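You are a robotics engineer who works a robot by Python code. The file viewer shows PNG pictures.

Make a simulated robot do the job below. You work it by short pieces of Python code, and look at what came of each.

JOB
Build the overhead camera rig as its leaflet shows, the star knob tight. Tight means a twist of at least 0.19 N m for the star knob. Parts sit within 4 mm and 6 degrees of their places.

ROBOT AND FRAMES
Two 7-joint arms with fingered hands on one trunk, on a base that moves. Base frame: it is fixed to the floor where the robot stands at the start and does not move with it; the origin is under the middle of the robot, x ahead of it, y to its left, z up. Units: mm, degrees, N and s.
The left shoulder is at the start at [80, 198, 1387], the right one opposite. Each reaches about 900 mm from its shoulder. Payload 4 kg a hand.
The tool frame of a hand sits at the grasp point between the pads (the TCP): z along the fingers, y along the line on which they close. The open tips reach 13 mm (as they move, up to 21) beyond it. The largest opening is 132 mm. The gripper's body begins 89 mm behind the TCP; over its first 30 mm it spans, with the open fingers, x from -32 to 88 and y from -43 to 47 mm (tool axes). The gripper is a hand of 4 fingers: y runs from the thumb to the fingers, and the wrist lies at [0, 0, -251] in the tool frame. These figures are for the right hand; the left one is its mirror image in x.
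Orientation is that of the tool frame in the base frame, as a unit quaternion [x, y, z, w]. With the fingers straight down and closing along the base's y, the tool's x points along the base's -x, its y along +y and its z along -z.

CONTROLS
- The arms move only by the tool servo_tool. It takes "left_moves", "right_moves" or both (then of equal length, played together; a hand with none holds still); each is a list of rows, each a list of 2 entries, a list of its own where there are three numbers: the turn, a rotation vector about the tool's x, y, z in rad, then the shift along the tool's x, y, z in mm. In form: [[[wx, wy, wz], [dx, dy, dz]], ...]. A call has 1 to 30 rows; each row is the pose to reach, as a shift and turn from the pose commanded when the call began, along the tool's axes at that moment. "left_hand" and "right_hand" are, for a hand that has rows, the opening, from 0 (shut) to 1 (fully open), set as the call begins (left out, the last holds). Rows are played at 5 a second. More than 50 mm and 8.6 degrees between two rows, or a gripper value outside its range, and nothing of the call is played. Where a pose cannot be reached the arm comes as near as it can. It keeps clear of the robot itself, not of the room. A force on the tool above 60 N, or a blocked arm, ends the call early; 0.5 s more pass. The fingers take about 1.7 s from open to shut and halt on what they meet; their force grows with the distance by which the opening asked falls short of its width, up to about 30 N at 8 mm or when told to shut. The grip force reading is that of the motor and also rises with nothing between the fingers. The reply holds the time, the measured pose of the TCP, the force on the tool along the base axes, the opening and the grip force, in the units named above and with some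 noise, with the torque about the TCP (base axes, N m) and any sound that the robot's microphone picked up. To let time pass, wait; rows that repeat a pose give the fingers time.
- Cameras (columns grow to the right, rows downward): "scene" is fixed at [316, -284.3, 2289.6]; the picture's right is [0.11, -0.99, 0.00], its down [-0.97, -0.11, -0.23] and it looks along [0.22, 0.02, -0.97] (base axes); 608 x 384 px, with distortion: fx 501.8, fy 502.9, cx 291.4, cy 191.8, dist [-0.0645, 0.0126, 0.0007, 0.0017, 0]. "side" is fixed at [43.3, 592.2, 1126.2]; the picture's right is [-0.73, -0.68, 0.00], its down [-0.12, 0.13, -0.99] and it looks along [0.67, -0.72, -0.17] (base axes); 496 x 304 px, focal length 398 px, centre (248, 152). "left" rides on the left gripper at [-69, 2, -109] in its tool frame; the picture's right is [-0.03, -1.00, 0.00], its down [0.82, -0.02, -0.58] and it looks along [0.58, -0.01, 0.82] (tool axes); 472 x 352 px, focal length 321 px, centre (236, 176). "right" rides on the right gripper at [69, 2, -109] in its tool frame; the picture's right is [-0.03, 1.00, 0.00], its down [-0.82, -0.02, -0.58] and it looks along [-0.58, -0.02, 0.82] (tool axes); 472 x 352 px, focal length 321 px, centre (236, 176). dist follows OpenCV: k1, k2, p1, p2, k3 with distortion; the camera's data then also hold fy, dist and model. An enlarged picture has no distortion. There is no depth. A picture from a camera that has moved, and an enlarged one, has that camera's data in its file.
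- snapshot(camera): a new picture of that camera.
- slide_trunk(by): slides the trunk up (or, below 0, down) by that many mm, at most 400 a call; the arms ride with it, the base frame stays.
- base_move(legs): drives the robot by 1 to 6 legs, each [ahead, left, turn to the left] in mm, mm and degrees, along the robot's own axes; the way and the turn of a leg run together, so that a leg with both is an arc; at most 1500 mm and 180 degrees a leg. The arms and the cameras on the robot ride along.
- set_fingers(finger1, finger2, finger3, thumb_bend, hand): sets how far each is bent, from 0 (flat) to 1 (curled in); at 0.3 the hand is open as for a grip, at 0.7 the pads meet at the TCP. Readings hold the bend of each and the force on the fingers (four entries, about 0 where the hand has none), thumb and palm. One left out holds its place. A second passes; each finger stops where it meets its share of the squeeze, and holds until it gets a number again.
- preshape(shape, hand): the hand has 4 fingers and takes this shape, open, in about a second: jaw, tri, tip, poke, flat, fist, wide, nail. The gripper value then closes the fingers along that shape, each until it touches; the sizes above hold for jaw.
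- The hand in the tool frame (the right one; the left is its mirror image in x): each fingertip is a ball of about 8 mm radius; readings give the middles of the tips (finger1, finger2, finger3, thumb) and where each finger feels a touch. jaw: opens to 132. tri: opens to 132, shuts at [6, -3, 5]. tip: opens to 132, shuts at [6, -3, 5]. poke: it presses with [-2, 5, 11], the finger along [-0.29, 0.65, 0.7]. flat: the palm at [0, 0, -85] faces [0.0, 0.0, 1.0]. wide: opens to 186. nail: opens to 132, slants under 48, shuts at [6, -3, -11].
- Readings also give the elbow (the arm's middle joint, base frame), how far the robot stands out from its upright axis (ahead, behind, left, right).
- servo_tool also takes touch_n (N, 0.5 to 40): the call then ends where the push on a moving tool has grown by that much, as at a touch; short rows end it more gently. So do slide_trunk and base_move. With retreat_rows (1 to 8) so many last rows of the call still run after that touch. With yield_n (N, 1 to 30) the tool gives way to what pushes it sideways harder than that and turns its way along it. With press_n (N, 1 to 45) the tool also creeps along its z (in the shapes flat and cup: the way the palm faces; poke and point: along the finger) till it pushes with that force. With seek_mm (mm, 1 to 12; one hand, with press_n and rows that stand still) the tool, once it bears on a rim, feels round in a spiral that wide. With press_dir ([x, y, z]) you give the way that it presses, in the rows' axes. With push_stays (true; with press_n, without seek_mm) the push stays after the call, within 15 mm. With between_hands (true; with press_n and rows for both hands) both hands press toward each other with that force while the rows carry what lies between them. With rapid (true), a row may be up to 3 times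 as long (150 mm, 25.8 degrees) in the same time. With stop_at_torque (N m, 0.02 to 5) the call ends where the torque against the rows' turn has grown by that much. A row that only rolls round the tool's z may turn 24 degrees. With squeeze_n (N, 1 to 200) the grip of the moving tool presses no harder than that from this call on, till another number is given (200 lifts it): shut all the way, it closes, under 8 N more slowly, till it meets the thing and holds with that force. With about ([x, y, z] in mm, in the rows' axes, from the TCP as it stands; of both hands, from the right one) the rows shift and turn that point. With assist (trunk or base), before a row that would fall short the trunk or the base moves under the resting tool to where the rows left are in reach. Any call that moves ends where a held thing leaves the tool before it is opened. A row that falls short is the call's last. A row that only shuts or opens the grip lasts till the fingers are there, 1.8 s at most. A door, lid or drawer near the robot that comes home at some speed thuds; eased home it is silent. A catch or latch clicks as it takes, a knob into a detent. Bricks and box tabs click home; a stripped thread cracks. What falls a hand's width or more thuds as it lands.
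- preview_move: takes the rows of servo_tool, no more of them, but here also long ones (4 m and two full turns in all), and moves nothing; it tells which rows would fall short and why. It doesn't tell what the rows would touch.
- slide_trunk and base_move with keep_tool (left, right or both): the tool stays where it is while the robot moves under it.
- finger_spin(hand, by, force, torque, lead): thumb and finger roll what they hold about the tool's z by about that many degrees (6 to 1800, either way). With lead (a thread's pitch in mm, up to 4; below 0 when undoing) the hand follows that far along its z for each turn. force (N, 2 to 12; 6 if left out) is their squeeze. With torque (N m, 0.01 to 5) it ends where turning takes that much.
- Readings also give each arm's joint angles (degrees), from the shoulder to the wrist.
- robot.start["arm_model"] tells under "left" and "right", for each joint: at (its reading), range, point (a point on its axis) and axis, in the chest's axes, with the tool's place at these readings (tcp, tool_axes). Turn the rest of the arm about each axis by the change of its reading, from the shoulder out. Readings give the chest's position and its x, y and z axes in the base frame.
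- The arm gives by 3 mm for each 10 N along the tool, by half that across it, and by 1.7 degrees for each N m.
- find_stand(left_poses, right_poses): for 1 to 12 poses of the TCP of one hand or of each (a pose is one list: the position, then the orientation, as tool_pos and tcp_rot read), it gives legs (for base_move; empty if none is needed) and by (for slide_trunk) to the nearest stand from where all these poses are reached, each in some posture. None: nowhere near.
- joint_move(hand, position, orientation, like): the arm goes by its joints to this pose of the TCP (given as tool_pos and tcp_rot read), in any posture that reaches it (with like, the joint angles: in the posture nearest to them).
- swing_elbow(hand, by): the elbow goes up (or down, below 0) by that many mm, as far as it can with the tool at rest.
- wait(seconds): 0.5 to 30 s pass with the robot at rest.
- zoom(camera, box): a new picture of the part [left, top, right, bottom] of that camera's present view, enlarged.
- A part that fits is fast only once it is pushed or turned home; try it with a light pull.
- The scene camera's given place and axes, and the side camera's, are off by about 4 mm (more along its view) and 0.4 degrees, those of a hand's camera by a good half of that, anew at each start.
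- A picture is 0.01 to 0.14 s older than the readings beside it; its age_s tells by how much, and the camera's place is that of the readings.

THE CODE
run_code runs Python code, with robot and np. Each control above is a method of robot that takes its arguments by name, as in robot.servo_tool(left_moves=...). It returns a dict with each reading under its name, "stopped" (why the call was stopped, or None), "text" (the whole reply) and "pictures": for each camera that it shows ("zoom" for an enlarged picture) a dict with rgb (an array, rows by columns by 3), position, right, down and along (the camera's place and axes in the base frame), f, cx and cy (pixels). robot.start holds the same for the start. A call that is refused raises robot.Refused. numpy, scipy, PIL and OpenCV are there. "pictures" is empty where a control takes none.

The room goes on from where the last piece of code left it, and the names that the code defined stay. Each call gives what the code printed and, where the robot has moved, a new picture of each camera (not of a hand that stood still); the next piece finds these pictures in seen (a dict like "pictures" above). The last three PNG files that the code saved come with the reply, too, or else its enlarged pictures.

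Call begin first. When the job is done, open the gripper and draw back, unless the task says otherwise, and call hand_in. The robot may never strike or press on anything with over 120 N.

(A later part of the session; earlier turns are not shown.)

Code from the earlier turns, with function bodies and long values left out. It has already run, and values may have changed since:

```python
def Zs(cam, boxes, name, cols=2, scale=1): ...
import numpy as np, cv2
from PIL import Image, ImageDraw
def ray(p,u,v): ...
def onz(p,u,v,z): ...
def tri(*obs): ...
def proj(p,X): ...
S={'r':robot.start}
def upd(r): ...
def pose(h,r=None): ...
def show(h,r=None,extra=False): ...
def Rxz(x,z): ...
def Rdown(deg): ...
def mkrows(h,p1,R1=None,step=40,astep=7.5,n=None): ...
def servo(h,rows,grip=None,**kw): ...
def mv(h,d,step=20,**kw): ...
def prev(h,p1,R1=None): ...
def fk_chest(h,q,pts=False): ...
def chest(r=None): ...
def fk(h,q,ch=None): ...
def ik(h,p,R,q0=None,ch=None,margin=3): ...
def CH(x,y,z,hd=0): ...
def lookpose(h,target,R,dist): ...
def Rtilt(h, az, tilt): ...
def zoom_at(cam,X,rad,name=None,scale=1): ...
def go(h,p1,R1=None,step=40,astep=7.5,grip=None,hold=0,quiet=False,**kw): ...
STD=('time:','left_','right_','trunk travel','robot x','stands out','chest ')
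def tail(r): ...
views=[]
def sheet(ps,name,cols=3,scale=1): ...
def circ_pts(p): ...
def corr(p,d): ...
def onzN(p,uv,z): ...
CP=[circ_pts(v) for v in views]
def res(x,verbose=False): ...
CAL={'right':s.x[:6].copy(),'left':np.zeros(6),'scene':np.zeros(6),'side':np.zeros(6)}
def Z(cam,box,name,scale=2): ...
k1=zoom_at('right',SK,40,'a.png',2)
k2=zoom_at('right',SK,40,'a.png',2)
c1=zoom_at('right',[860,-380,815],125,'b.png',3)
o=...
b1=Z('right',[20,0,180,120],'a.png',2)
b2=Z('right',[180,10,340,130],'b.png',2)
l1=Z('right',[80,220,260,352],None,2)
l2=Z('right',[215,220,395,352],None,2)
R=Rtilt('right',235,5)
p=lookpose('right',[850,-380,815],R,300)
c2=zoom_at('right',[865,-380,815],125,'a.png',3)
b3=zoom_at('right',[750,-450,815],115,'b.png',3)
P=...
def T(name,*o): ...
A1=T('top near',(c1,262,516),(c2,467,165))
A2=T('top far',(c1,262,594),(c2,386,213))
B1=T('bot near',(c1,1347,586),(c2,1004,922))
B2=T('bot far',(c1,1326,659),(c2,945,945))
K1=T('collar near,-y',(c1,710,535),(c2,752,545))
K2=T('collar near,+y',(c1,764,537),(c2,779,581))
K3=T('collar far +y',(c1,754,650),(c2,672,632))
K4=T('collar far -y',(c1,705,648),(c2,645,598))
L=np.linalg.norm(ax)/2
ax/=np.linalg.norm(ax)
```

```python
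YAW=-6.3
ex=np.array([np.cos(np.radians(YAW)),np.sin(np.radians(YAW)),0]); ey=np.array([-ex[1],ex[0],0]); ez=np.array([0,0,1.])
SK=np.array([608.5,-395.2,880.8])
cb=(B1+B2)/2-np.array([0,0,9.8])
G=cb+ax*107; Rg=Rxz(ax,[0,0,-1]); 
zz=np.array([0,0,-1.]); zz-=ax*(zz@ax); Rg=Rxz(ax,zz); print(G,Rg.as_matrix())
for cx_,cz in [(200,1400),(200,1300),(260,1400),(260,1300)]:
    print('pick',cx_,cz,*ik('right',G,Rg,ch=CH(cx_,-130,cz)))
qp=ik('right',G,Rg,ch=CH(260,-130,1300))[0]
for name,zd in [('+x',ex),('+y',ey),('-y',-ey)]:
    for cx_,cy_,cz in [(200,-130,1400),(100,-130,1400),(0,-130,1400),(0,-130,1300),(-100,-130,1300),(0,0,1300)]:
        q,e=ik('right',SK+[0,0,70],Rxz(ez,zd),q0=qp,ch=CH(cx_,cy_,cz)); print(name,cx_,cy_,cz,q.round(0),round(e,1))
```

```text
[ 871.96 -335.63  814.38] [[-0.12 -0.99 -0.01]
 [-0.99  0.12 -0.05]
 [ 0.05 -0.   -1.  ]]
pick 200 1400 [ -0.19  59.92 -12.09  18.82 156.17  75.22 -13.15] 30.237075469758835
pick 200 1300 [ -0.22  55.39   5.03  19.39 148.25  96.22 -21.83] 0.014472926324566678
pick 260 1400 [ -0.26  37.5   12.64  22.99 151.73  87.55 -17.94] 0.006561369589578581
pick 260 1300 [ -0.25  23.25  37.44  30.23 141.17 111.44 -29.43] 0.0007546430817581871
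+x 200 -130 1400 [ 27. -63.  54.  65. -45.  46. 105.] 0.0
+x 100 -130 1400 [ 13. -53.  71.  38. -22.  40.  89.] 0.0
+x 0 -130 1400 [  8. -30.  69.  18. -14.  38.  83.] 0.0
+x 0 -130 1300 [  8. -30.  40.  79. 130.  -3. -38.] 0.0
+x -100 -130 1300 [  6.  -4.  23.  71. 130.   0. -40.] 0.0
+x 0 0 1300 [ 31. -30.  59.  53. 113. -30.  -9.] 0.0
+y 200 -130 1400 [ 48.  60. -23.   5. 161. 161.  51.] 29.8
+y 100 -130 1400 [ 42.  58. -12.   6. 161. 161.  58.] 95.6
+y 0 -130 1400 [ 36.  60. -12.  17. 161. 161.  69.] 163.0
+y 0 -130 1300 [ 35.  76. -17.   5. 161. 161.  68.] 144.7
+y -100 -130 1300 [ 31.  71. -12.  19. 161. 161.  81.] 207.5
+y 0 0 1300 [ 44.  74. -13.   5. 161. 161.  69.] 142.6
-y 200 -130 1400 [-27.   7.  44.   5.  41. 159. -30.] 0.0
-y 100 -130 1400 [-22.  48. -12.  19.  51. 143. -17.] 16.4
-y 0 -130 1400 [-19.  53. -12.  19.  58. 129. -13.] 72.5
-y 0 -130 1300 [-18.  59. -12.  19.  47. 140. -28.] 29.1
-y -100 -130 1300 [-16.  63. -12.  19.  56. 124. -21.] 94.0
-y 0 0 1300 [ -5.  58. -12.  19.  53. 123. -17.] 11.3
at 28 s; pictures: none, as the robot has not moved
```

```python
go('right',[780,-350,970],Rg)
r=upd(robot.base_move(legs=[[50,0,0]])); print(tail(r)); r=upd(robot.slide_trunk(by=-40)); show('right',extra=True); show('left',extra=True)
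still=[[0,0,0],[0,0,0]]
for g in [0.6,0.4,0.3,0.15,0.0,0.34]:
    r=servo('right',[still],g); print(g,r['right_width'],r['right_fingertips'],r['right_bend'])
```

```text
t=29.1 right pos [ 778.7 -350.1  970.2] x [-0.118, -0.992, 0.045] z [-0.006, -0.045, -0.999] F [-0.2, -0.7, -0.4] M [0.01, -0.01, 0.0] w 131.9 g 0.1 stop None
   right joints allow a turn about the tool's z of: [230.0, -140.0] | stops so far: 1
stops so far: 1
t=31.8 right pos [ 828.4 -349.1  931.1] x [-0.117, -0.992, 0.048] z [-0.003, -0.048, -0.999] F [0.0, -1.3, -0.3] M [0.01, -0.03, 0.02] w 131.9 g 0.1 stop None
  joints [1.5, 8.0, 57.6, 36.3, 131.8, 127.6, -40.6] elbow [519.0, -331.2, 1157.8] tips [[17.9, 73.7, 4.7], [-18.7, 74.3, 5.3], [-17.3, -73.3, 4.7], [18.2, -72.9, 5.1]] ff [0.1, 0.0, 0.1, 0.0, 0.0, 0.1] base [248.6, -128.9, 0.1] chest [251.7, -129.5, 1359.6]
t=31.8 left pos [ 767.5  -35.2 1089.4] x [-1.0, -0.004, 0.004] z [-0.004, 0.002, -1.0] F [-0.8, 0.0, 0.1] M [-0.03, 0.0, 0.0] w 131.8 g 0.0 stop None
  joints [-13.6, -1.3, 92.9, 26.4, 106.4, 163.1, -149.9] elbow [487.7, 29.1, 1230.5] tips [[-17.6, 73.9, 5.1], [18.2, 73.3, 4.6], [18.7, -74.6, 4.4], [-17.4, -73.4, 5.8]] ff [0.0, 0.1, 0.0, 0.1, 0.0, 0.0] base [248.6, -128.9, 0.1] chest [251.7, -129.5, 1359.6]
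0.6 77.0 [[18.4, 44.6, 5.3], [-17.8, 45.0, 4.8], [-17.7, -45.0, 4.9], [18.6, -48.2, 4.4]] [0.48, 0.47, 0.47, 0.46]
0.4 52.7 [[17.8, 33.7, 5.0], [-17.7, 34.2, 4.5], [-17.8, -33.9, 4.9], [18.2, -34.3, 4.8]] [0.54, 0.54, 0.54, 0.54]
0.3 39.6 [[18.1, 26.4, 5.1], [-18.1, 28.1, 5.1], [-18.8, -27.1, 4.8], [18.2, -27.1, 5.3]] [0.59, 0.58, 0.58, 0.58]
0.15 18.1 [[17.8, 15.5, 4.9], [-18.3, 14.9, 4.2], [-18.2, -15.5, 4.2], [17.3, -15.1, 5.1]] [0.66, 0.66, 0.66, 0.65]
0.0 0.0 [[18.1, 5.5, 5.3], [-18.0, 4.9, 4.4], [-17.7, -5.9, 4.3], [18.1, -3.2, 4.3]] [0.71, 0.72, 0.72, 0.7]
0.34 44.4 [[18.2, 30.4, 5.4], [-18.6, 30.0, 4.1], [-17.7, -30.7, 5.2], [17.7, -30.1, 5.3]] [0.57, 0.57, 0.57, 0.56]
at 39 s; pictures: scene, right, left, side
```

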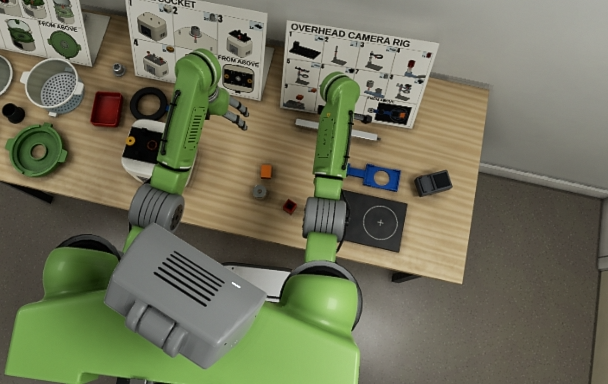

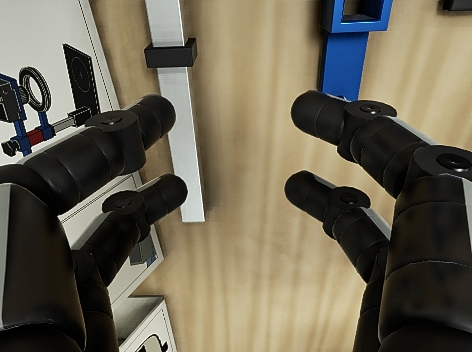

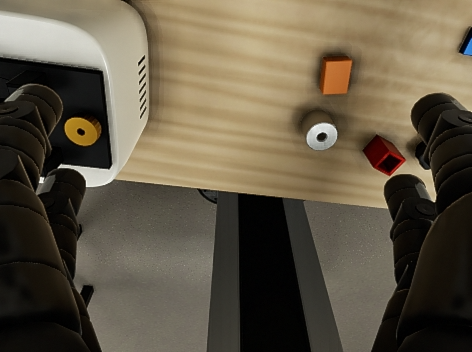

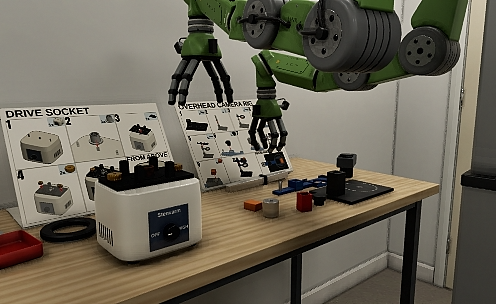

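```python
def fine(h,p,R=None,n=2,tol=0.5,**kw):
    if R is None: R=pose(h)[1]
    for i in range(n):
        e=np.linalg.norm(pose(h)[0]-p); ea=np.degrees((pose(h)[1].inv()*R).magnitude())
        if e<tol and ea<0.25: break
        go(h,p,R,hold=2,quiet=True,**kw)
    show(h)
def tail(r): return ' | '.join(l for l in r['text'].split('\n') if not l.startswith(STD+('stops so far','right joints allow','left joints allow')))
def overlay(p,pts,name,lines=(),col=(255,0,255)):
    im=Image.fromarray(p['rgb'].astype(np.uint8)); d=ImageDraw.Draw(im)
    for X in pts:
        u,v=proj(p,X)[0]; d.line([u-7,v,u+7,v],fill=col); d.line([u,v-7,u,v+7],fill=col)
    for L_ in lines:
        uv=proj(p,np.array(L_)); d.line([tuple(x) for x in uv],fill=(0,255,0))
    if name: im.save(name)
    return np.array(im)
Gt=G-Rg.apply([0,0,5])
go('right',Gt+[0,0,50],Rg,step=25,hold=2); fine('right',Gt+[0,0,50],Rg)
c3=Z('right',[90,0,400,352],None,2)
overlay(c3,[A1,A2,B1,B2,K1,K2,K3,K4],'a.png')
s1=zoom_at('side',Gt+[0,0,60],110,'b.png',2)
```

```text
t=41.2 right pos [ 873.8 -333.6  869.6] x [-0.12, -0.992, 0.048] z [-0.003, -0.048, -0.999] F [0.8, 0.0, -0.5] M [-0.02, 0.03, -0.03] w 44.9 g 0.1 stop None
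t=42.6 right pos [ 872.8 -335.9  866.6] x [-0.11, -0.993, 0.039] z [-0.009, -0.038, -0.999] F [-0.3, 0.0, 0.4] M [-0.01, 0.01, -0.01] w 44.9 g 0.1 stop None
at 43 s; pictures: scene, right, side, a.png, b.png
```

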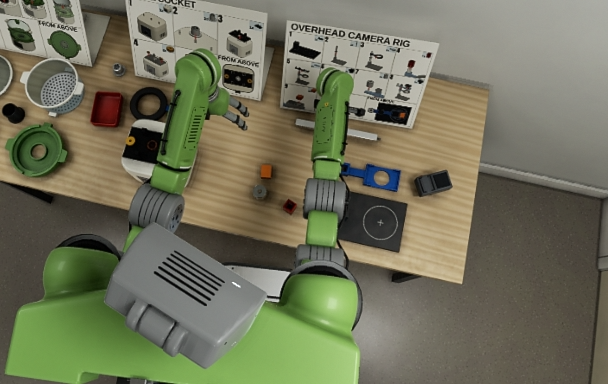

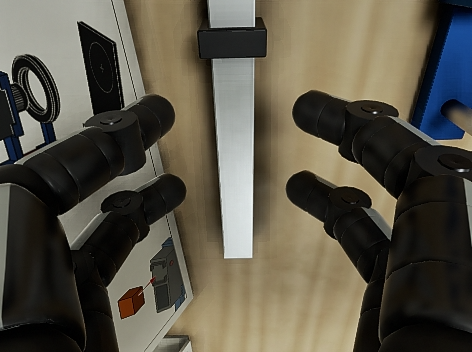

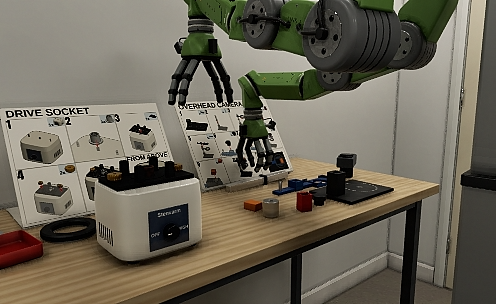

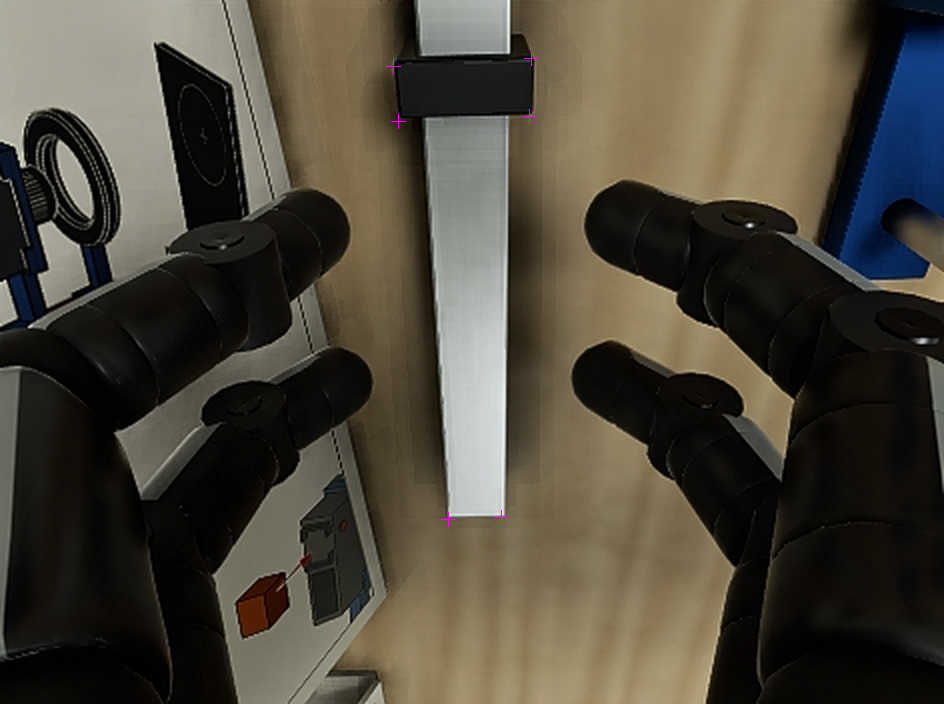

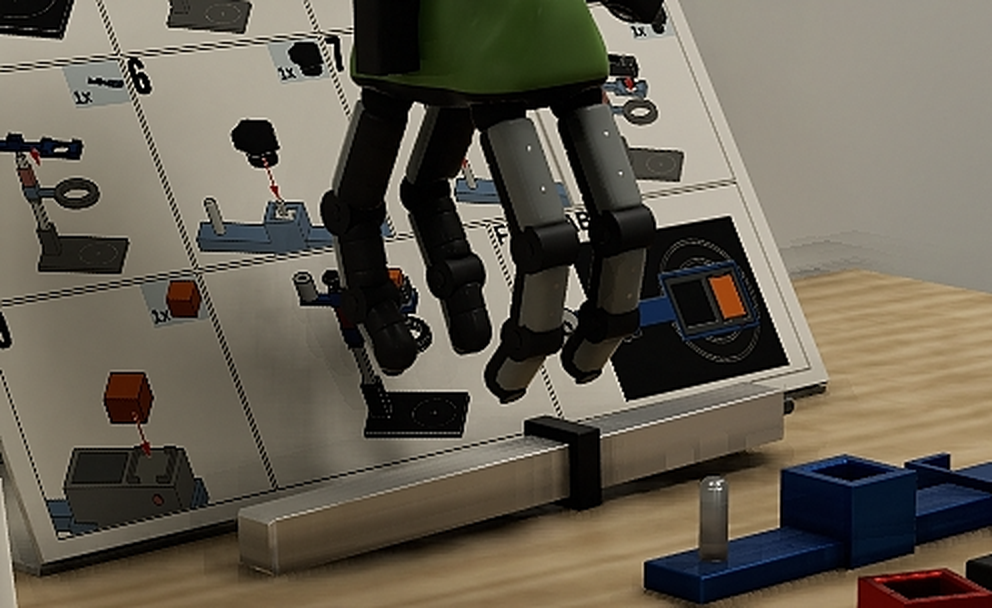

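```python
def tips(h,r=None):
    p,R=pose(h,r); return p+R.apply(np.array((r or S['r'])[h+'_fingertips']))
def fine(h,p,R=None,n=3,tol=0.6,gain=0.7,atol=0.3,**kw):
    if R is None: R=pose(h)[1]
    for i in range(n):
        p0,R0=pose(h)
        e=np.linalg.norm(p0-p); w=(R0.inv()*R).as_rotvec()
        if e<tol and np.degrees(np.linalg.norm(w))<atol: break
        row=[(w*gain).tolist(),(R0.inv().apply(p-p0)*gain).tolist()]
        r=servo(h,[row]*3,**kw)
        if r['stopped']: break
    show(h); print('   err',pose(h)[0]-p,np.degrees((pose(h)[1]*R.inv()).as_rotvec()))
go('right',Gt+[0,0,1],Rg,step=8,touch_n=6,hold=1); fine('right',Gt,Rg,touch_n=6)
c4=Z('right',[90,0,400,300],None,2)
overlay(c4,[A1,A2,B1,B2,K1,K2,K3,K4]+list(tips('right')),'a.png')
s1=zoom_at('side',Gt+[0,0,20],70,'b.png',2)
```

```text
t=44.9 right pos [ 871.6 -334.7  822. ] x [-0.118, -0.992, 0.046] z [-0.011, -0.045, -0.999] F [-0.5, 0.0, -0.3] M [0.05, -0.02, -0.02] w 44.9 g 0.1 stop None
t=47.2 right pos [ 871.7 -335.2  820.3] x [-0.118, -0.992, 0.044] z [-0.004, -0.044, -0.999] F [0.4, -0.3, -0.4] M [-0.02, 0.0, -0.01] w 44.9 g 0.1 stop None
   err [-0.29  0.2   0.93] [ 0.11 -0.08 -0.17]
at 47 s; pictures: scene, right, side, a.png, b.png
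```

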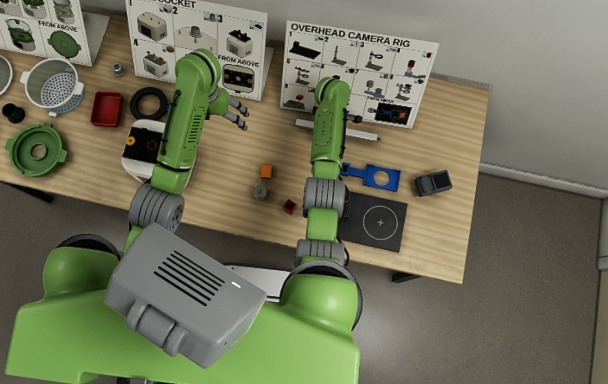

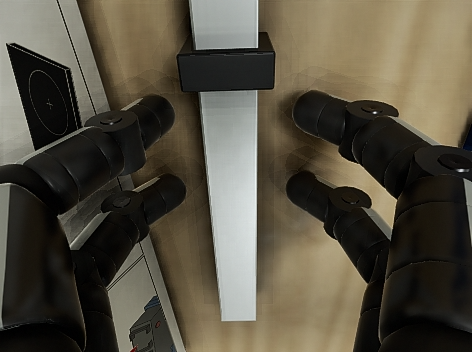

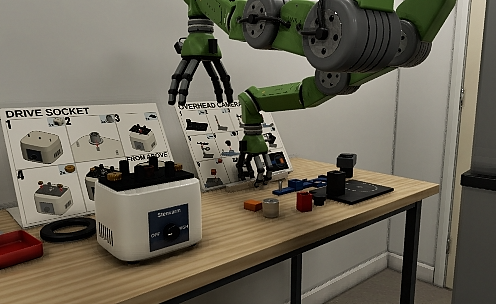

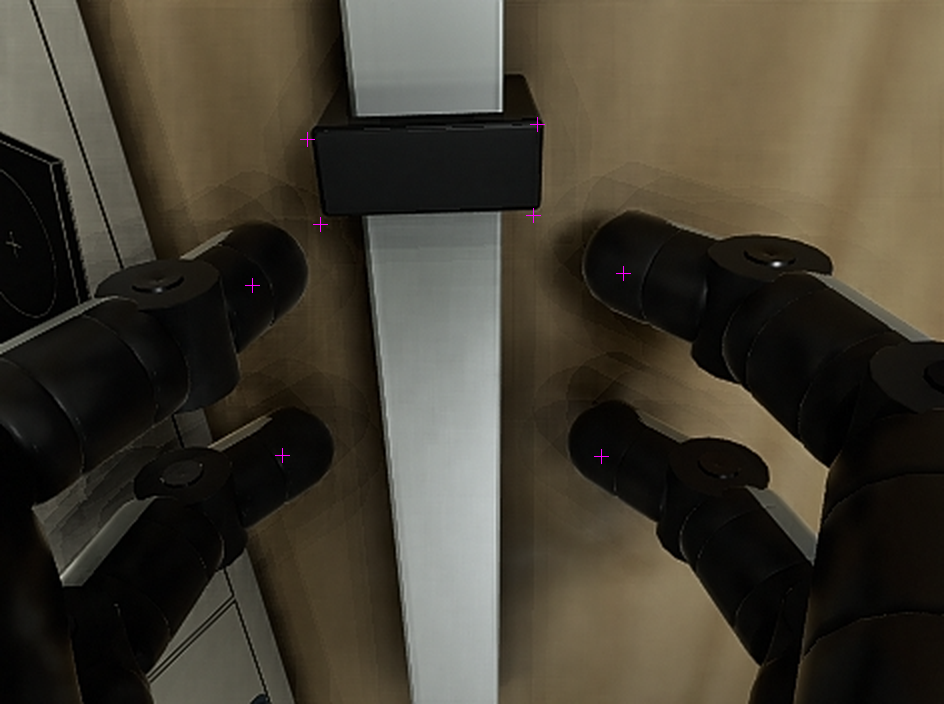

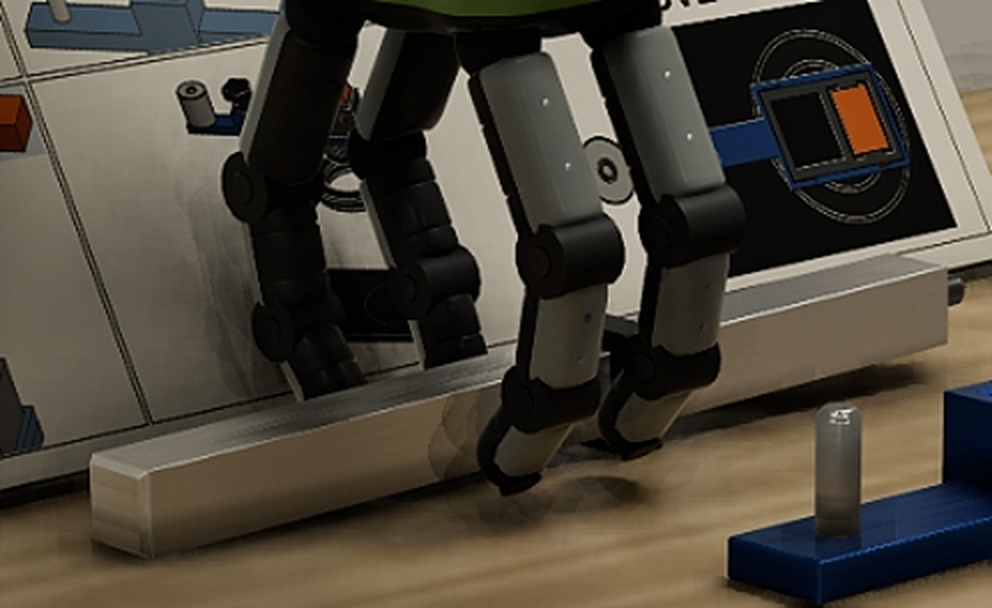

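```python
servo('right',[[[0,0,0],[0,-1.3,0.5]]]*2); show('right')
r=servo('right',[still]*2,0.0); show('right',extra=True); print(tail(r))
r=mv('right',[0,0,40],step=8,hold=3); show('right',extra=True)
s1=zoom_at('side',Gt+[0,0,40],90,'b.png',2)
```

```text
t=47.8 right pos [ 872.9 -335.6  818.7] x [-0.118, -0.992, 0.042] z [-0.005, -0.042, -0.999] F [-0.4, 0.3, 0.6] M [0.01, 0.05, 0.02] w 44.9 g 0.1 stop None
t=50.5 right pos [ 872.7 -336.3  819.9] x [-0.116, -0.992, 0.042] z [-0.005, -0.042, -0.999] F [-0.2, -0.2, 0.8] M [0.04, 0.0, 0.0] w 17.9 g 30.2 stop None
  joints [0.1, 29.8, 24.9, 28.3, 146.7, 100.1, -23.7] elbow [570.7, -324.8, 1144.6] tips [[17.7, 15.1, 4.1], [-17.7, 14.8, 4.1], [-18.6, -14.2, 3.7], [17.6, -14.6, 4.1]] ff [26.0, 27.7, 26.9, 0.0, 26.9, 0.0] base [248.6, -128.9, 0.1] chest [254.1, -129.3, 1359.0]

t=52.1 right pos [ 872.8 -335.8  860. ] x [-0.117, -0.992, 0.043] z [-0.005, -0.042, -0.999] F [0.9, 1.2, -2.1] M [0.04, 0.0, 0.0] w 17.9 g 30.0 stop None
t=52.1 right pos [ 872.8 -335.8  860. ] x [-0.117, -0.992, 0.043] z [-0.005, -0.042, -0.999] F [0.9, 1.2, -2.1] M [0.04, 0.0, 0.0] w 17.9 g 30.0 stop None
  joints [0.1, 25.8, 33.2, 30.6, 142.5, 109.1, -28.2] elbow [567.0, -327.7, 1152.6] tips [[17.7, 15.1, 4.1], [-17.7, 14.8, 4.1], [-18.6, -14.2, 3.7], [17.6, -14.6, 4.1]] ff [26.1, 27.8, 26.9, 0.1, 27.0, 0.1] base [248.6, -128.9, 0.1] chest [254.1, -129.4, 1359.0]
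at 52 s; pictures: scene, right, side, b.png
```

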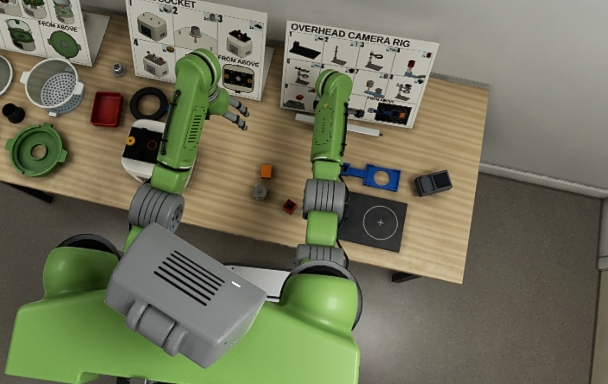

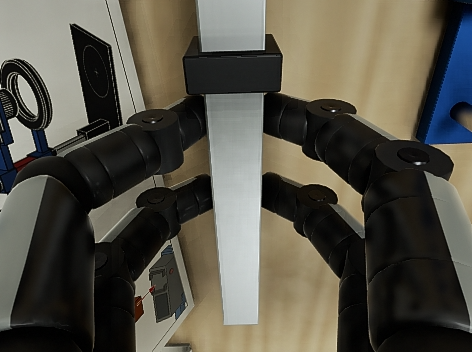

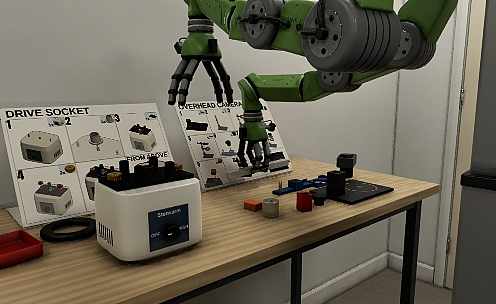

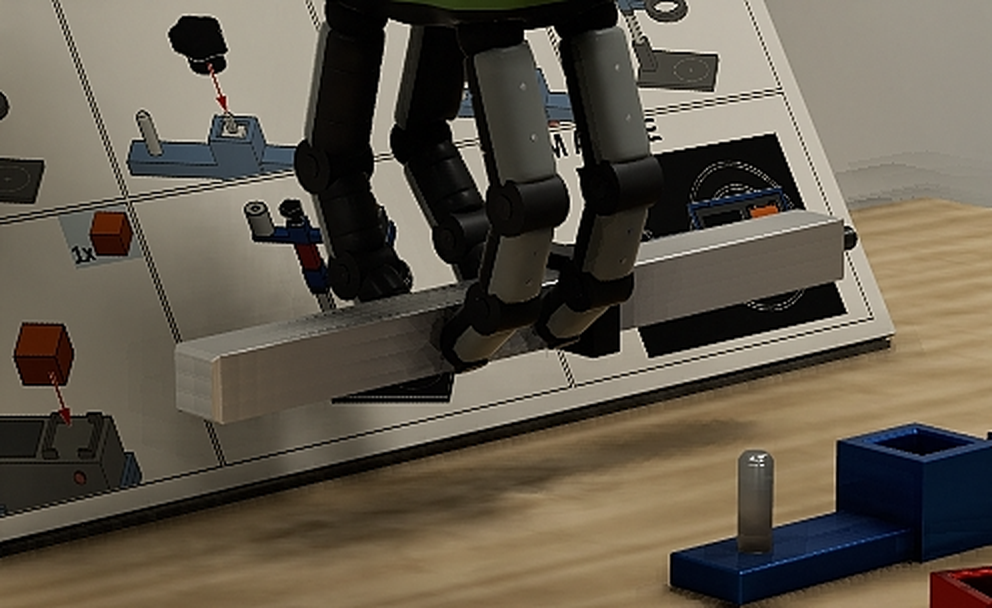

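```python
go('right',[850,-350,1000],None,step=25)
r=upd(robot.base_move(legs=[[-250,0,0]])); print(tail(r)); show('right',extra=True)
Ri=Rxz(ez,ex)
prev('right',SK+[-4,0,160],Ri)
```

```text
t=54.3 right pos [ 850.1 -349.9 1000.6] x [-0.117, -0.992, 0.043] z [-0.008, -0.042, -0.999] F [-0.8, 0.9, -1.7] M [0.02, 0.01, -0.03] w 17.8 g 30.3 stop None

t=56.7 right pos [ 599.4 -349.2 1001.1] x [-0.116, -0.992, 0.041] z [-0.004, -0.041, -0.999] F [0.3, -0.2, -1.1] M [0.02, -0.03, -0.01] w 17.8 g 30.3 stop None
  joints [1.6, 15.4, 61.8, 30.4, 125.2, 137.7, -47.7] elbow [296.6, -330.8, 1197.9] tips [[17.7, 15.1, 4.1], [-17.7, 14.8, 4.1], [-18.6, -14.2, 3.7], [17.6, -14.6, 4.1]] ff [27.4, 27.3, 27.0, 0.1, 27.8, 0.0] base [4.0, -131.9, 0.4] chest [2.4, -130.0, 1357.6]
every row is in reach
right fingertips at the last pose, as now bent (base frame): [[608.0, -411.0, 1058.0], [608.0, -411.0, 1022.0], [611.0, -382.0, 1022.0], [611.0, -382.0, 1058.0]]
at 57 s; pictures: scene, right, left, side
```

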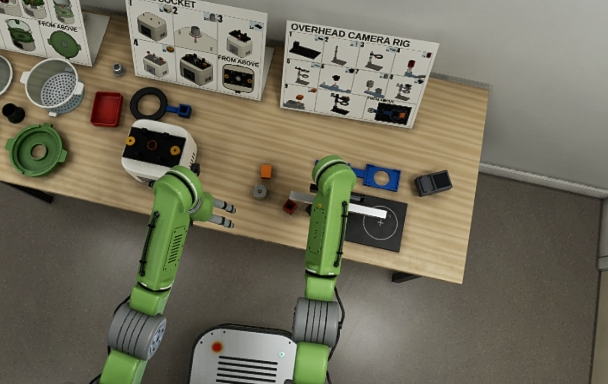

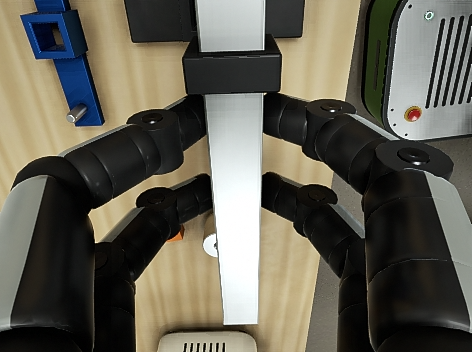

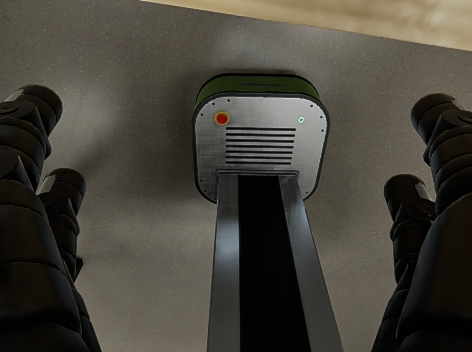

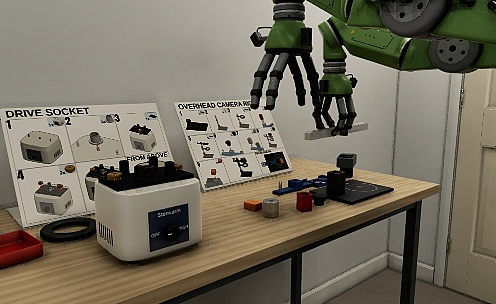

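```python
go('right',[600,-380,1040],None,step=25)
r=go('right',SK+[-4,0,160],Ri,astep=5,hold=2); show('right',extra=True)
```

```text
t=58.3 right pos [ 601.4 -381.5 1038.7] x [-0.116, -0.992, 0.042] z [-0.005, -0.042, -0.999] F [-0.4, -1.0, -1.3] M [0.03, 0.02, 0.01] w 17.9 g 30.2 stop None
t=64.5 right pos [ 604.4 -394.2 1042.4] x [0.025, -0.029, 0.999] z [0.989, -0.145, -0.029] F [0.2, 0.4, -1.3] M [0.06, 0.03, -0.01] w 17.9 g 29.7 stop None
  !! off 1.9 3.0
t=64.5 right pos [ 604.4 -394.2 1042.4] x [0.025, -0.029, 0.999] z [0.989, -0.145, -0.029] F [0.2, 0.4, -1.3] M [0.06, 0.03, -0.01] w 17.9 g 29.7 stop None
  joints [6.8, -41.3, 56.7, 75.6, 145.5, 3.5, -55.7] elbow [47.6, -323.7, 1079.9] tips [[17.7, 15.1, 4.1], [-17.7, 14.8, 4.1], [-18.6, -14.2, 3.7], [17.6, -14.6, 4.1]] ff [29.0, 27.1, 26.7, 0.0, 29.3, 0.0] base [4.2, -131.9, 0.4] chest [2.6, -129.2, 1359.9]
at 65 s; pictures: scene, right, side
```

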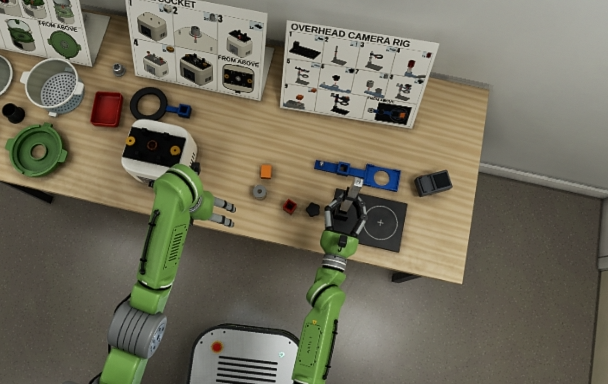

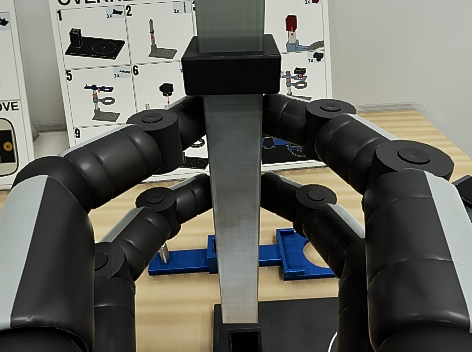

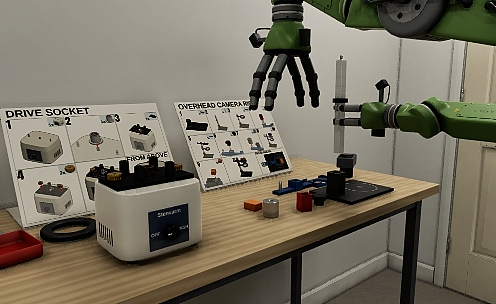

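```python
r=upd(robot.base_move(legs=[[0,110,0]],keep_tool='right')); print(tail(r)); show('right',extra=True); show('left',extra=True)
fine('right',SK+[-4,0,160],Ri,gain=0.9); show('right',extra=True)
for az,tilt in [(264,-35),(264,-20),(264,0),(280,-35),(300,-35)]:
    R=Rtilt('left',az,tilt); p=lookpose('left',SK+[0,0,20],R,330); print(az,tilt,p,*ik('left',p,R)); prev('left',p,R)
```

```text
cut short: leg 1
t=65.0 right pos [ 604.3 -394.2 1042.3] x [0.024, -0.027, 0.999] z [0.989, -0.144, -0.027] F [0.2, -0.5, -1.5] M [-0.02, 0.01, 0.01] w 17.9 g 30.5 stop None
  joints [6.8, -41.3, 56.7, 75.6, 145.5, 3.5, -55.8] elbow [47.6, -323.7, 1079.9] tips [[17.7, 15.1, 4.1], [-17.7, 14.8, 4.1], [-18.6, -14.2, 3.7], [17.6, -14.6, 4.1]] ff [29.0, 27.0, 26.7, 0.1, 29.3, 0.0] base [4.2, -131.9, 0.4] chest [2.6, -129.2, 1359.9]
t=65.0 left pos [ 519.   -35.1 1088.9] x [-1.0, -0.006, 0.004] z [-0.004, 0.002, -1.0] F [-0.9, -0.4, -0.1] M [0.01, 0.0, 0.03] w 131.8 g 0.1 stop None
  joints [-13.5, -1.0, 92.5, 26.4, 106.5, 163.1, -149.9] elbow [238.8, 33.2, 1233.0] tips [[-17.6, 73.9, 5.1], [18.2, 73.3, 4.6], [18.7, -74.6, 4.4], [-17.4, -73.4, 5.8]] ff [0.1, 0.0, 0.1, 0.1, 0.0, 0.0] base [4.2, -131.9, 0.4] chest [2.6, -129.2, 1359.9]
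t=67.1 right pos [ 604.4 -394.2 1042.2] x [0.023, -0.029, 0.999] z [0.989, -0.142, -0.027] F [0.4, 0.0, -1.7] M [0.02, 0.02, -0.01] w 17.9 g 29.8 stop None
   err [-0.1  1.   1.4] [ 1.62  1.37 -1.89]
t=67.1 right pos [ 604.4 -394.2 1042.2] x [0.023, -0.029, 0.999] z [0.989, -0.142, -0.027] F [0.4, 0.0, -1.7] M [0.02, 0.02, -0.01] w 17.9 g 29.8 stop None
  joints [6.8, -41.3, 56.7, 75.6, 145.5, 3.5, -55.8] elbow [47.6, -323.7, 1079.9] tips [[17.7, 15.1, 4.1], [-17.7, 14.8, 4.1], [-18.6, -14.2, 3.7], [17.6, -14.6, 4.1]] ff [29.1, 27.0, 26.7, 0.0, 29.3, 0.1] base [4.2, -131.9, 0.4] chest [2.6, -129.2, 1359.9]
264 -35 [ 627.25 -204.54  962.47] [-15.6   50.04 -12.12  70.98 161.   129.54 -29.76] 52.4912036550606
left hand would fall short: row 6 (row 6: joint 5 at its end (1 is at the shoulder); short by 37.0 mm and 14.0 degrees; another posture of the arm reaches the last pose; with assist the robot looks for a place from which the rows are in reach)
left fingertips at the last pose, as now bent (base frame): [[555.0, -185.0, 949.0], [551.0, -214.0, 970.0], [699.0, -230.0, 971.0], [702.0, -200.0, 950.0]]
264 -20 [ 624.9  -226.91 1009.96] [-21.11  43.84  30.31  25.97 160.64 116.08 -21.4 ] 0.008767613795038164
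every row is in reach
left fingertips at the last pose, as now bent (base frame): [[553.0, -204.0, 1001.0], [549.0, -237.0, 1013.0], [696.0, -253.0, 1013.0], [700.0, -219.0, 1001.0]]
264 0 [ 619.93 -274.18 1061.2 ] [-32.71  75.65   0.39  20.56 139.56 119.19 -14.02] 0.04910119857645434
every row is in reach
left fingertips at the last pose, as now bent (base frame): [[548.0, -248.0, 1058.0], [544.0, -284.0, 1058.0], [691.0, -300.0, 1058.0], [695.0, -264.0, 1058.0]]
280 -35 [ 573.97 -206.76  962.47] [-18.5   36.11 -12.11  93.66 161.   126.31  -7.52] 34.96929118362012
left hand would fall short: row 7 (row 7: joint 5 at its end (1 is at the shoulder); short by 28.0 mm and 13.0 degrees; another posture of the arm reaches the last pose; with assist the robot looks for a place from which the rows are in reach)
left fingertips at the last pose, as now bent (base frame): [[499.0, -208.0, 949.0], [504.0, -237.0, 970.0], [650.0, -211.0, 970.0], [645.0, -182.0, 950.0]]
300 -35 [ 511.6  -229.93  962.47] [-26.76  21.14 -11.88 112.32 161.   112.07  25.3 ] 5.917886641922079
every row is in reach
left fingertips at the last pose, as now bent (base frame): [[441.0, -256.0, 949.0], [456.0, -282.0, 970.0], [584.0, -208.0, 970.0], [569.0, -182.0, 949.0]]
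at 67 s; pictures: scene, side
```

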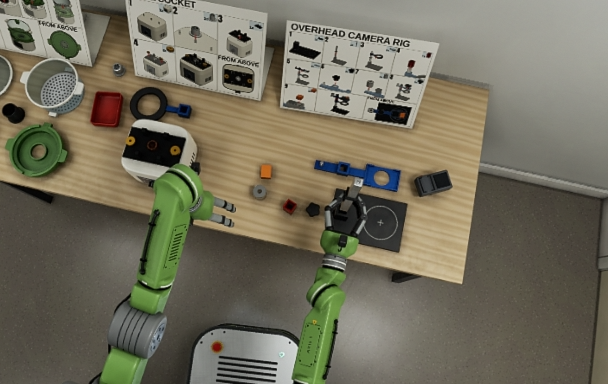

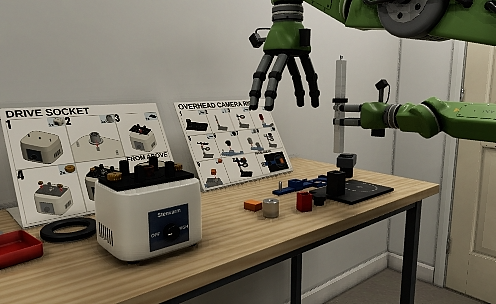

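```python
print(S['r']['text'][-500:])
r=upd(robot.base_move(legs=[[-70,110,0]])); print(tail(r)); show('right',extra=True)
prev('right',SK+[-4,0,160],Ri)
go('right',SK+[-4,0,160],Ri,step=20,hold=2); show('right',extra=True)
```

```text
10.1, 3.5], [-18.3, 9.9, 4.2], [-17.5, -9.5, 4.8], [17.6, -10.3, 3.7]]
right_joint angles: [6.8, -41.3, 56.7, 75.6, 145.5, 3.5, -55.8]
right_elbow: [47.6, -323.7, 1079.9]
right joints allow a turn about the tool's z of: [240.0, -30.0]
trunk travel left (down, up): [-768.0, 72.0]
robot x, y, heading: [4.2, -131.9, 0.4]
stands out: [621.0, 275.0, 279.0, 319.0]
chest position: [2.6, -129.2, 1359.9]
chest axes: [[1.0, 0.0051, -0.0019], [-0.0051, 1.0, 0.0004], [0.0019, -0.0004, 1.0]]
stops so far: 1

t=69.0 right pos [ 533.4 -281.5 1041.2] x [0.022, -0.024, 0.999] z [0.99, -0.141, -0.026] F [0.0, 0.5, -1.9] M [0.02, 0.02, 0.01] w 17.9 g 30.0 stop None
  joints [6.9, -41.2, 56.7, 75.3, 145.4, 3.1, -55.8] elbow [-18.7, -217.3, 1081.9] tips [[17.7, 15.1, 4.1], [-17.7, 14.8, 4.1], [-18.6, -14.2, 3.7], [17.6, -14.6, 4.1]] ff [29.1, 27.0, 26.6, 0.0, 29.4, 0.1] base [-69.6, -21.1, 0.3] chest [-69.2, -17.9, 1358.4]
right hand would fall short: row 1, 2 (row 1: the arm would meet the robot's body; short by 66.0 mm and 2.0 degrees; another posture of the arm reaches the last pose; with assist the robot looks for a place from which the rows are in reach)
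right fingertips at the last pose, as now bent (base frame): [[607.0, -413.0, 1059.0], [607.0, -413.0, 1023.0], [611.0, -384.0, 1023.0], [611.0, -384.0, 1059.0]]
t=69.6 right pos [ 533.3 -286.5 1041.6] x [0.024, -0.026, 0.999] z [0.989, -0.142, -0.027] F [0.4, 0.5, -1.5] M [0.0, 0.01, 0.02] w 17.9 g 30.3 stop None
  !! off 129.9 2.8
   right hand out of reach, approached as far as the arm can: row 1 (row 1: the arm would meet the robot's body; short by 18.0 mm and 0.0 degrees)
t=69.6 right pos [ 533.3 -286.5 1041.6] x [0.024, -0.026, 0.999] z [0.989, -0.142, -0.027] F [0.4, 0.5, -1.5] M [0.0, 0.01, 0.02] w 17.9 g 30.3 stop None
  joints [7.1, -41.6, 57.5, 74.6, 145.7, 2.8, -55.9] elbow [-20.0, -215.2, 1084.0] tips [[17.7, 15.1, 4.1], [-17.7, 14.8, 4.1], [-18.6, -14.2, 3.7], [17.6, -14.6, 4.1]] ff [29.1, 27.0, 26.6, 0.0, 29.4, 0.0] base [-69.4, -21.4, 0.3] chest [-67.9, -19.3, 1358.2]
at 70 s; pictures: scene, right, left, side
```

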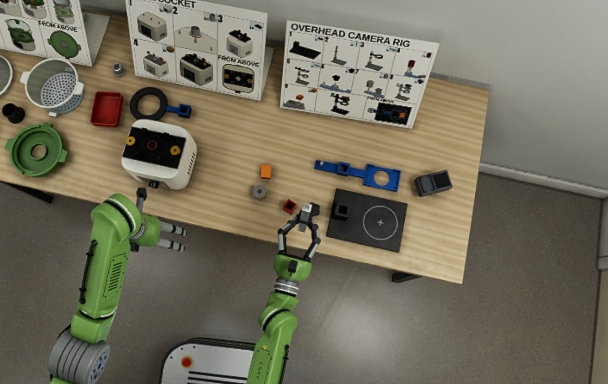

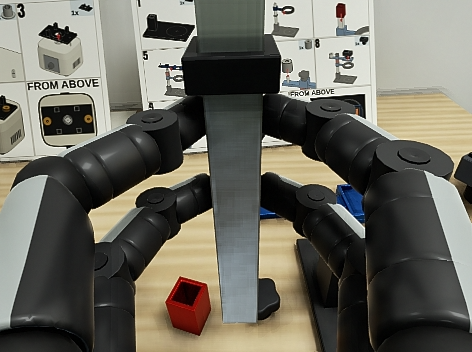

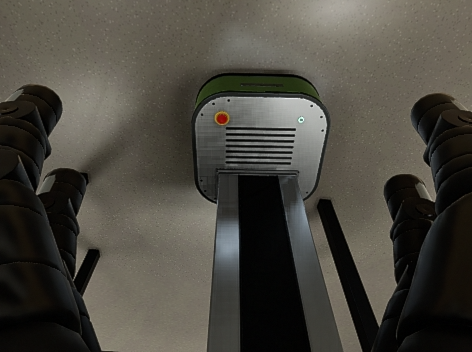

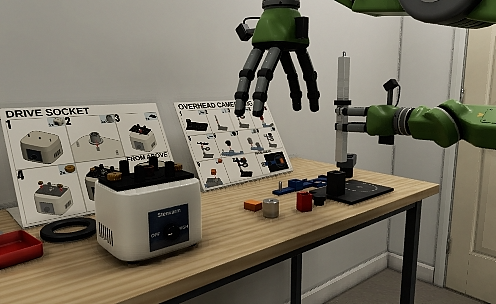

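```python
for q0 in [[20,-10,50,40,90,-30,0],[20,-10,50,40,-90,30,150],[20,-10,50,40,-50,30,100],[20,-10,30,60,140,-30,-40]]:
    for dz in [160,40]:
        q,e=ik('right',SK+[-4,0,dz],Ri,q0=q0); print(dz,q.round(0),round(e,1))
p,R=pose('right')
prev('right',p+[75,0,0],R)
prev('right',p+[75,0,0],Ri)
prev('right',p+[75,-50,0],Ri)
```

```text
160 [ 24. -19.  53.  54.  98. -20.   2.] 0.0
40 [ 24.  -1.  25.  48. 143. -29. -41.] 0.0
160 [ 24. -21.  61.  46. -83.  21. 162.] 0.0
40 [ 24.  -2.  29.  43. -51.  30. 122.] 0.0
160 [ 24. -26.  82.  21. -61.  25. 137.] 0.0
40 [ 24.  -6.  43.  29. -46.  34. 115.] 0.0
160 [ 24. -23.  67.  40. 114. -21. -14.] 0.0
40 [ 24.  -0.  23.  49. 142. -29. -40.] 0.0
every row is in reach
right fingertips at the last pose, as now bent (base frame): [[612.0, -300.0, 1059.0], [611.0, -300.0, 1023.0], [615.0, -271.0, 1024.0], [616.0, -272.0, 1060.0]]
every row is in reach
right fingertips at the last pose, as now bent (base frame): [[612.0, -300.0, 1060.0], [612.0, -300.0, 1024.0], [615.0, -271.0, 1024.0], [615.0, -271.0, 1060.0]]
right hand would fall short: row 1 (row 1: the arm would meet the robot's body; short by 90.0 mm and 2.0 degrees; another posture of the arm reaches the last pose; with assist the robot looks for a place from which the rows are in reach)
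right fingertips at the last pose, as now bent (base frame): [[612.0, -350.0, 1060.0], [612.0, -350.0, 1024.0], [615.0, -321.0, 1024.0], [615.0, -321.0, 1060.0]]
at 70 s; pictures: scene, side
```

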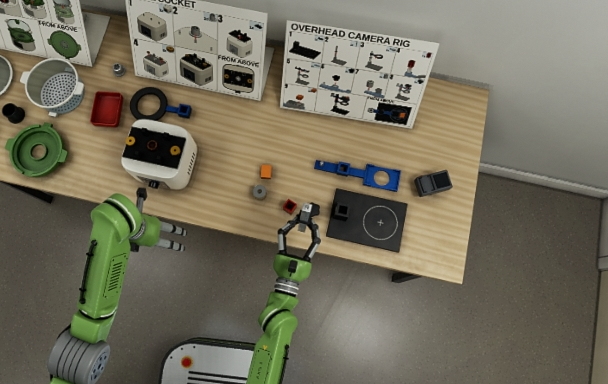

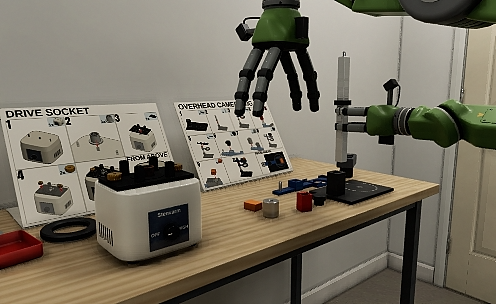

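```python
def jm(h,p,R,like=None):
    a=dict(hand=h,position=[float(x) for x in p],orientation=R.as_quat().tolist())
    if like is not None: a['like']=[float(x) for x in like]
    r=upd(robot.joint_move(**a)); show(h,extra=True); print(tail(r)); return r
mv('right',[60,0,10])
q,e=ik('right',SK+[-4,0,180],Ri,q0=[24,-19,50,58,110,-20,-10]); print(q,e)
jm('right',SK+[-4,0,180],Ri,q)
prev('right',SK+[-4,0,38],Ri)
```

```text
t=71.1 right pos [ 594.2 -285.2 1052.5] x [0.022, -0.024, 0.999] z [0.989, -0.144, -0.026] F [-0.4, 0.7, -1.6] M [-0.02, -0.02, -0.01] w 17.9 g 30.1 stop None
[ 23.86 -23.    63.46  48.1   99.6  -20.01   0.29] 0.0025098026135760843
t=73.0 right pos [ 605.1 -394.4 1060.7] x [-0.003, -0.003, 1.0] z [0.994, -0.11, 0.003] F [-0.2, 0.2, -0.4] M [0.01, 0.04, 0.01] w 17.9 g 30.3 stop None
  joints [24.1, -26.4, 71.3, 43.2, 101.8, -20.3, -1.7] elbow [73.7, -245.8, 1106.0] tips [[17.6, 14.7, 3.9], [-17.7, 14.8, 4.1], [-18.6, -14.2, 3.7], [17.6, -14.6, 4.1]] ff [29.3, 27.1, 26.8, 0.0, 29.5, 0.0] base [-69.5, -21.4, 0.3] chest [-65.0, -20.6, 1352.0]

every row is in reach
right fingertips at the last pose, as now bent (base frame): [[606.0, -411.0, 937.0], [606.0, -412.0, 901.0], [609.0, -383.0, 901.0], [609.0, -383.0, 937.0]]
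at 73 s; pictures: scene, right, side
```

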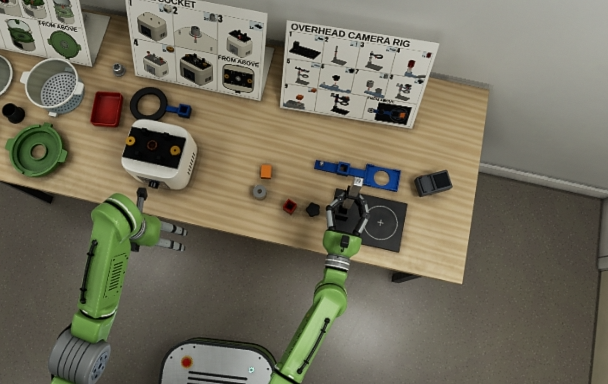

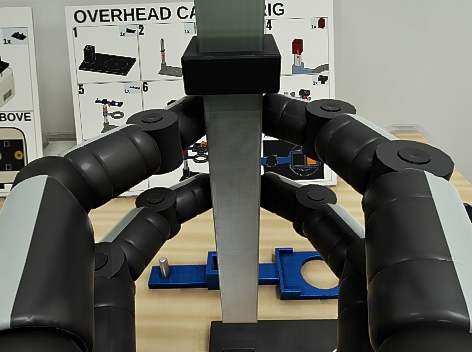

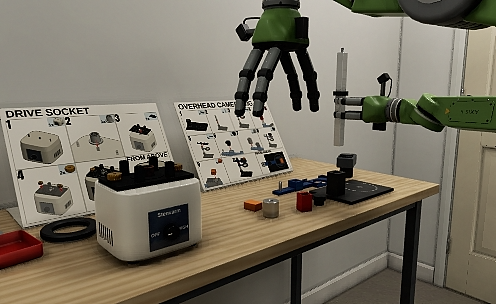

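```python
P0=SK+[0,0,119]-ex*4.5
go('right',P0,Ri,step=15,hold=2); fine('right',P0,Ri)
def sqr(c,w,z=None,ex_=None):
    e1=ex if ex_ is None else ex_; e2=np.cross(ez,e1); c=np.array(c,float).copy()
    if z is not None: c[2]=z
    return [c+e1*a*w/2+e2*b*w/2 for a,b in [(1,1),(1,-1),(-1,-1),(-1,1),(1,1)]]
def bright(p,g=0.55):
    q=dict(p); q['rgb']=(255*(p['rgb']/255.)**g).astype(np.uint8); return q
h1=Z('right',[190,280,286,352],None,2); overlay(bright(h1),[], 'a.png',[sqr(SK,37)])
s1=zoom_at('side',SK+[0,0,10],60,None,2); overlay(bright(s1),[], 'b.png',[sqr(SK,37)])
h2=Z('right',[150,0,320,128],'c.png',2)
```

```text
t=75.2 right pos [ 602.5 -395.4  999.2] x [0.008, -0.002, 1.0] z [0.994, -0.112, -0.009] F [-0.1, -0.8, -0.9] M [0.01, -0.02, -0.04] w 17.9 g 30.0 stop None
t=77.2 right pos [ 605.  -394.3  998.9] x [0.003, -0.003, 1.0] z [0.994, -0.113, -0.003] F [0.4, 0.1, -0.8] M [0.03, 0.01, -0.04] w 17.9 g 30.4 stop None
   err [ 0.97  0.41 -0.9 ] [ 0.17  0.15 -0.19]
at 77 s; pictures: scene, right, side, a.png, b.png, c.png
```

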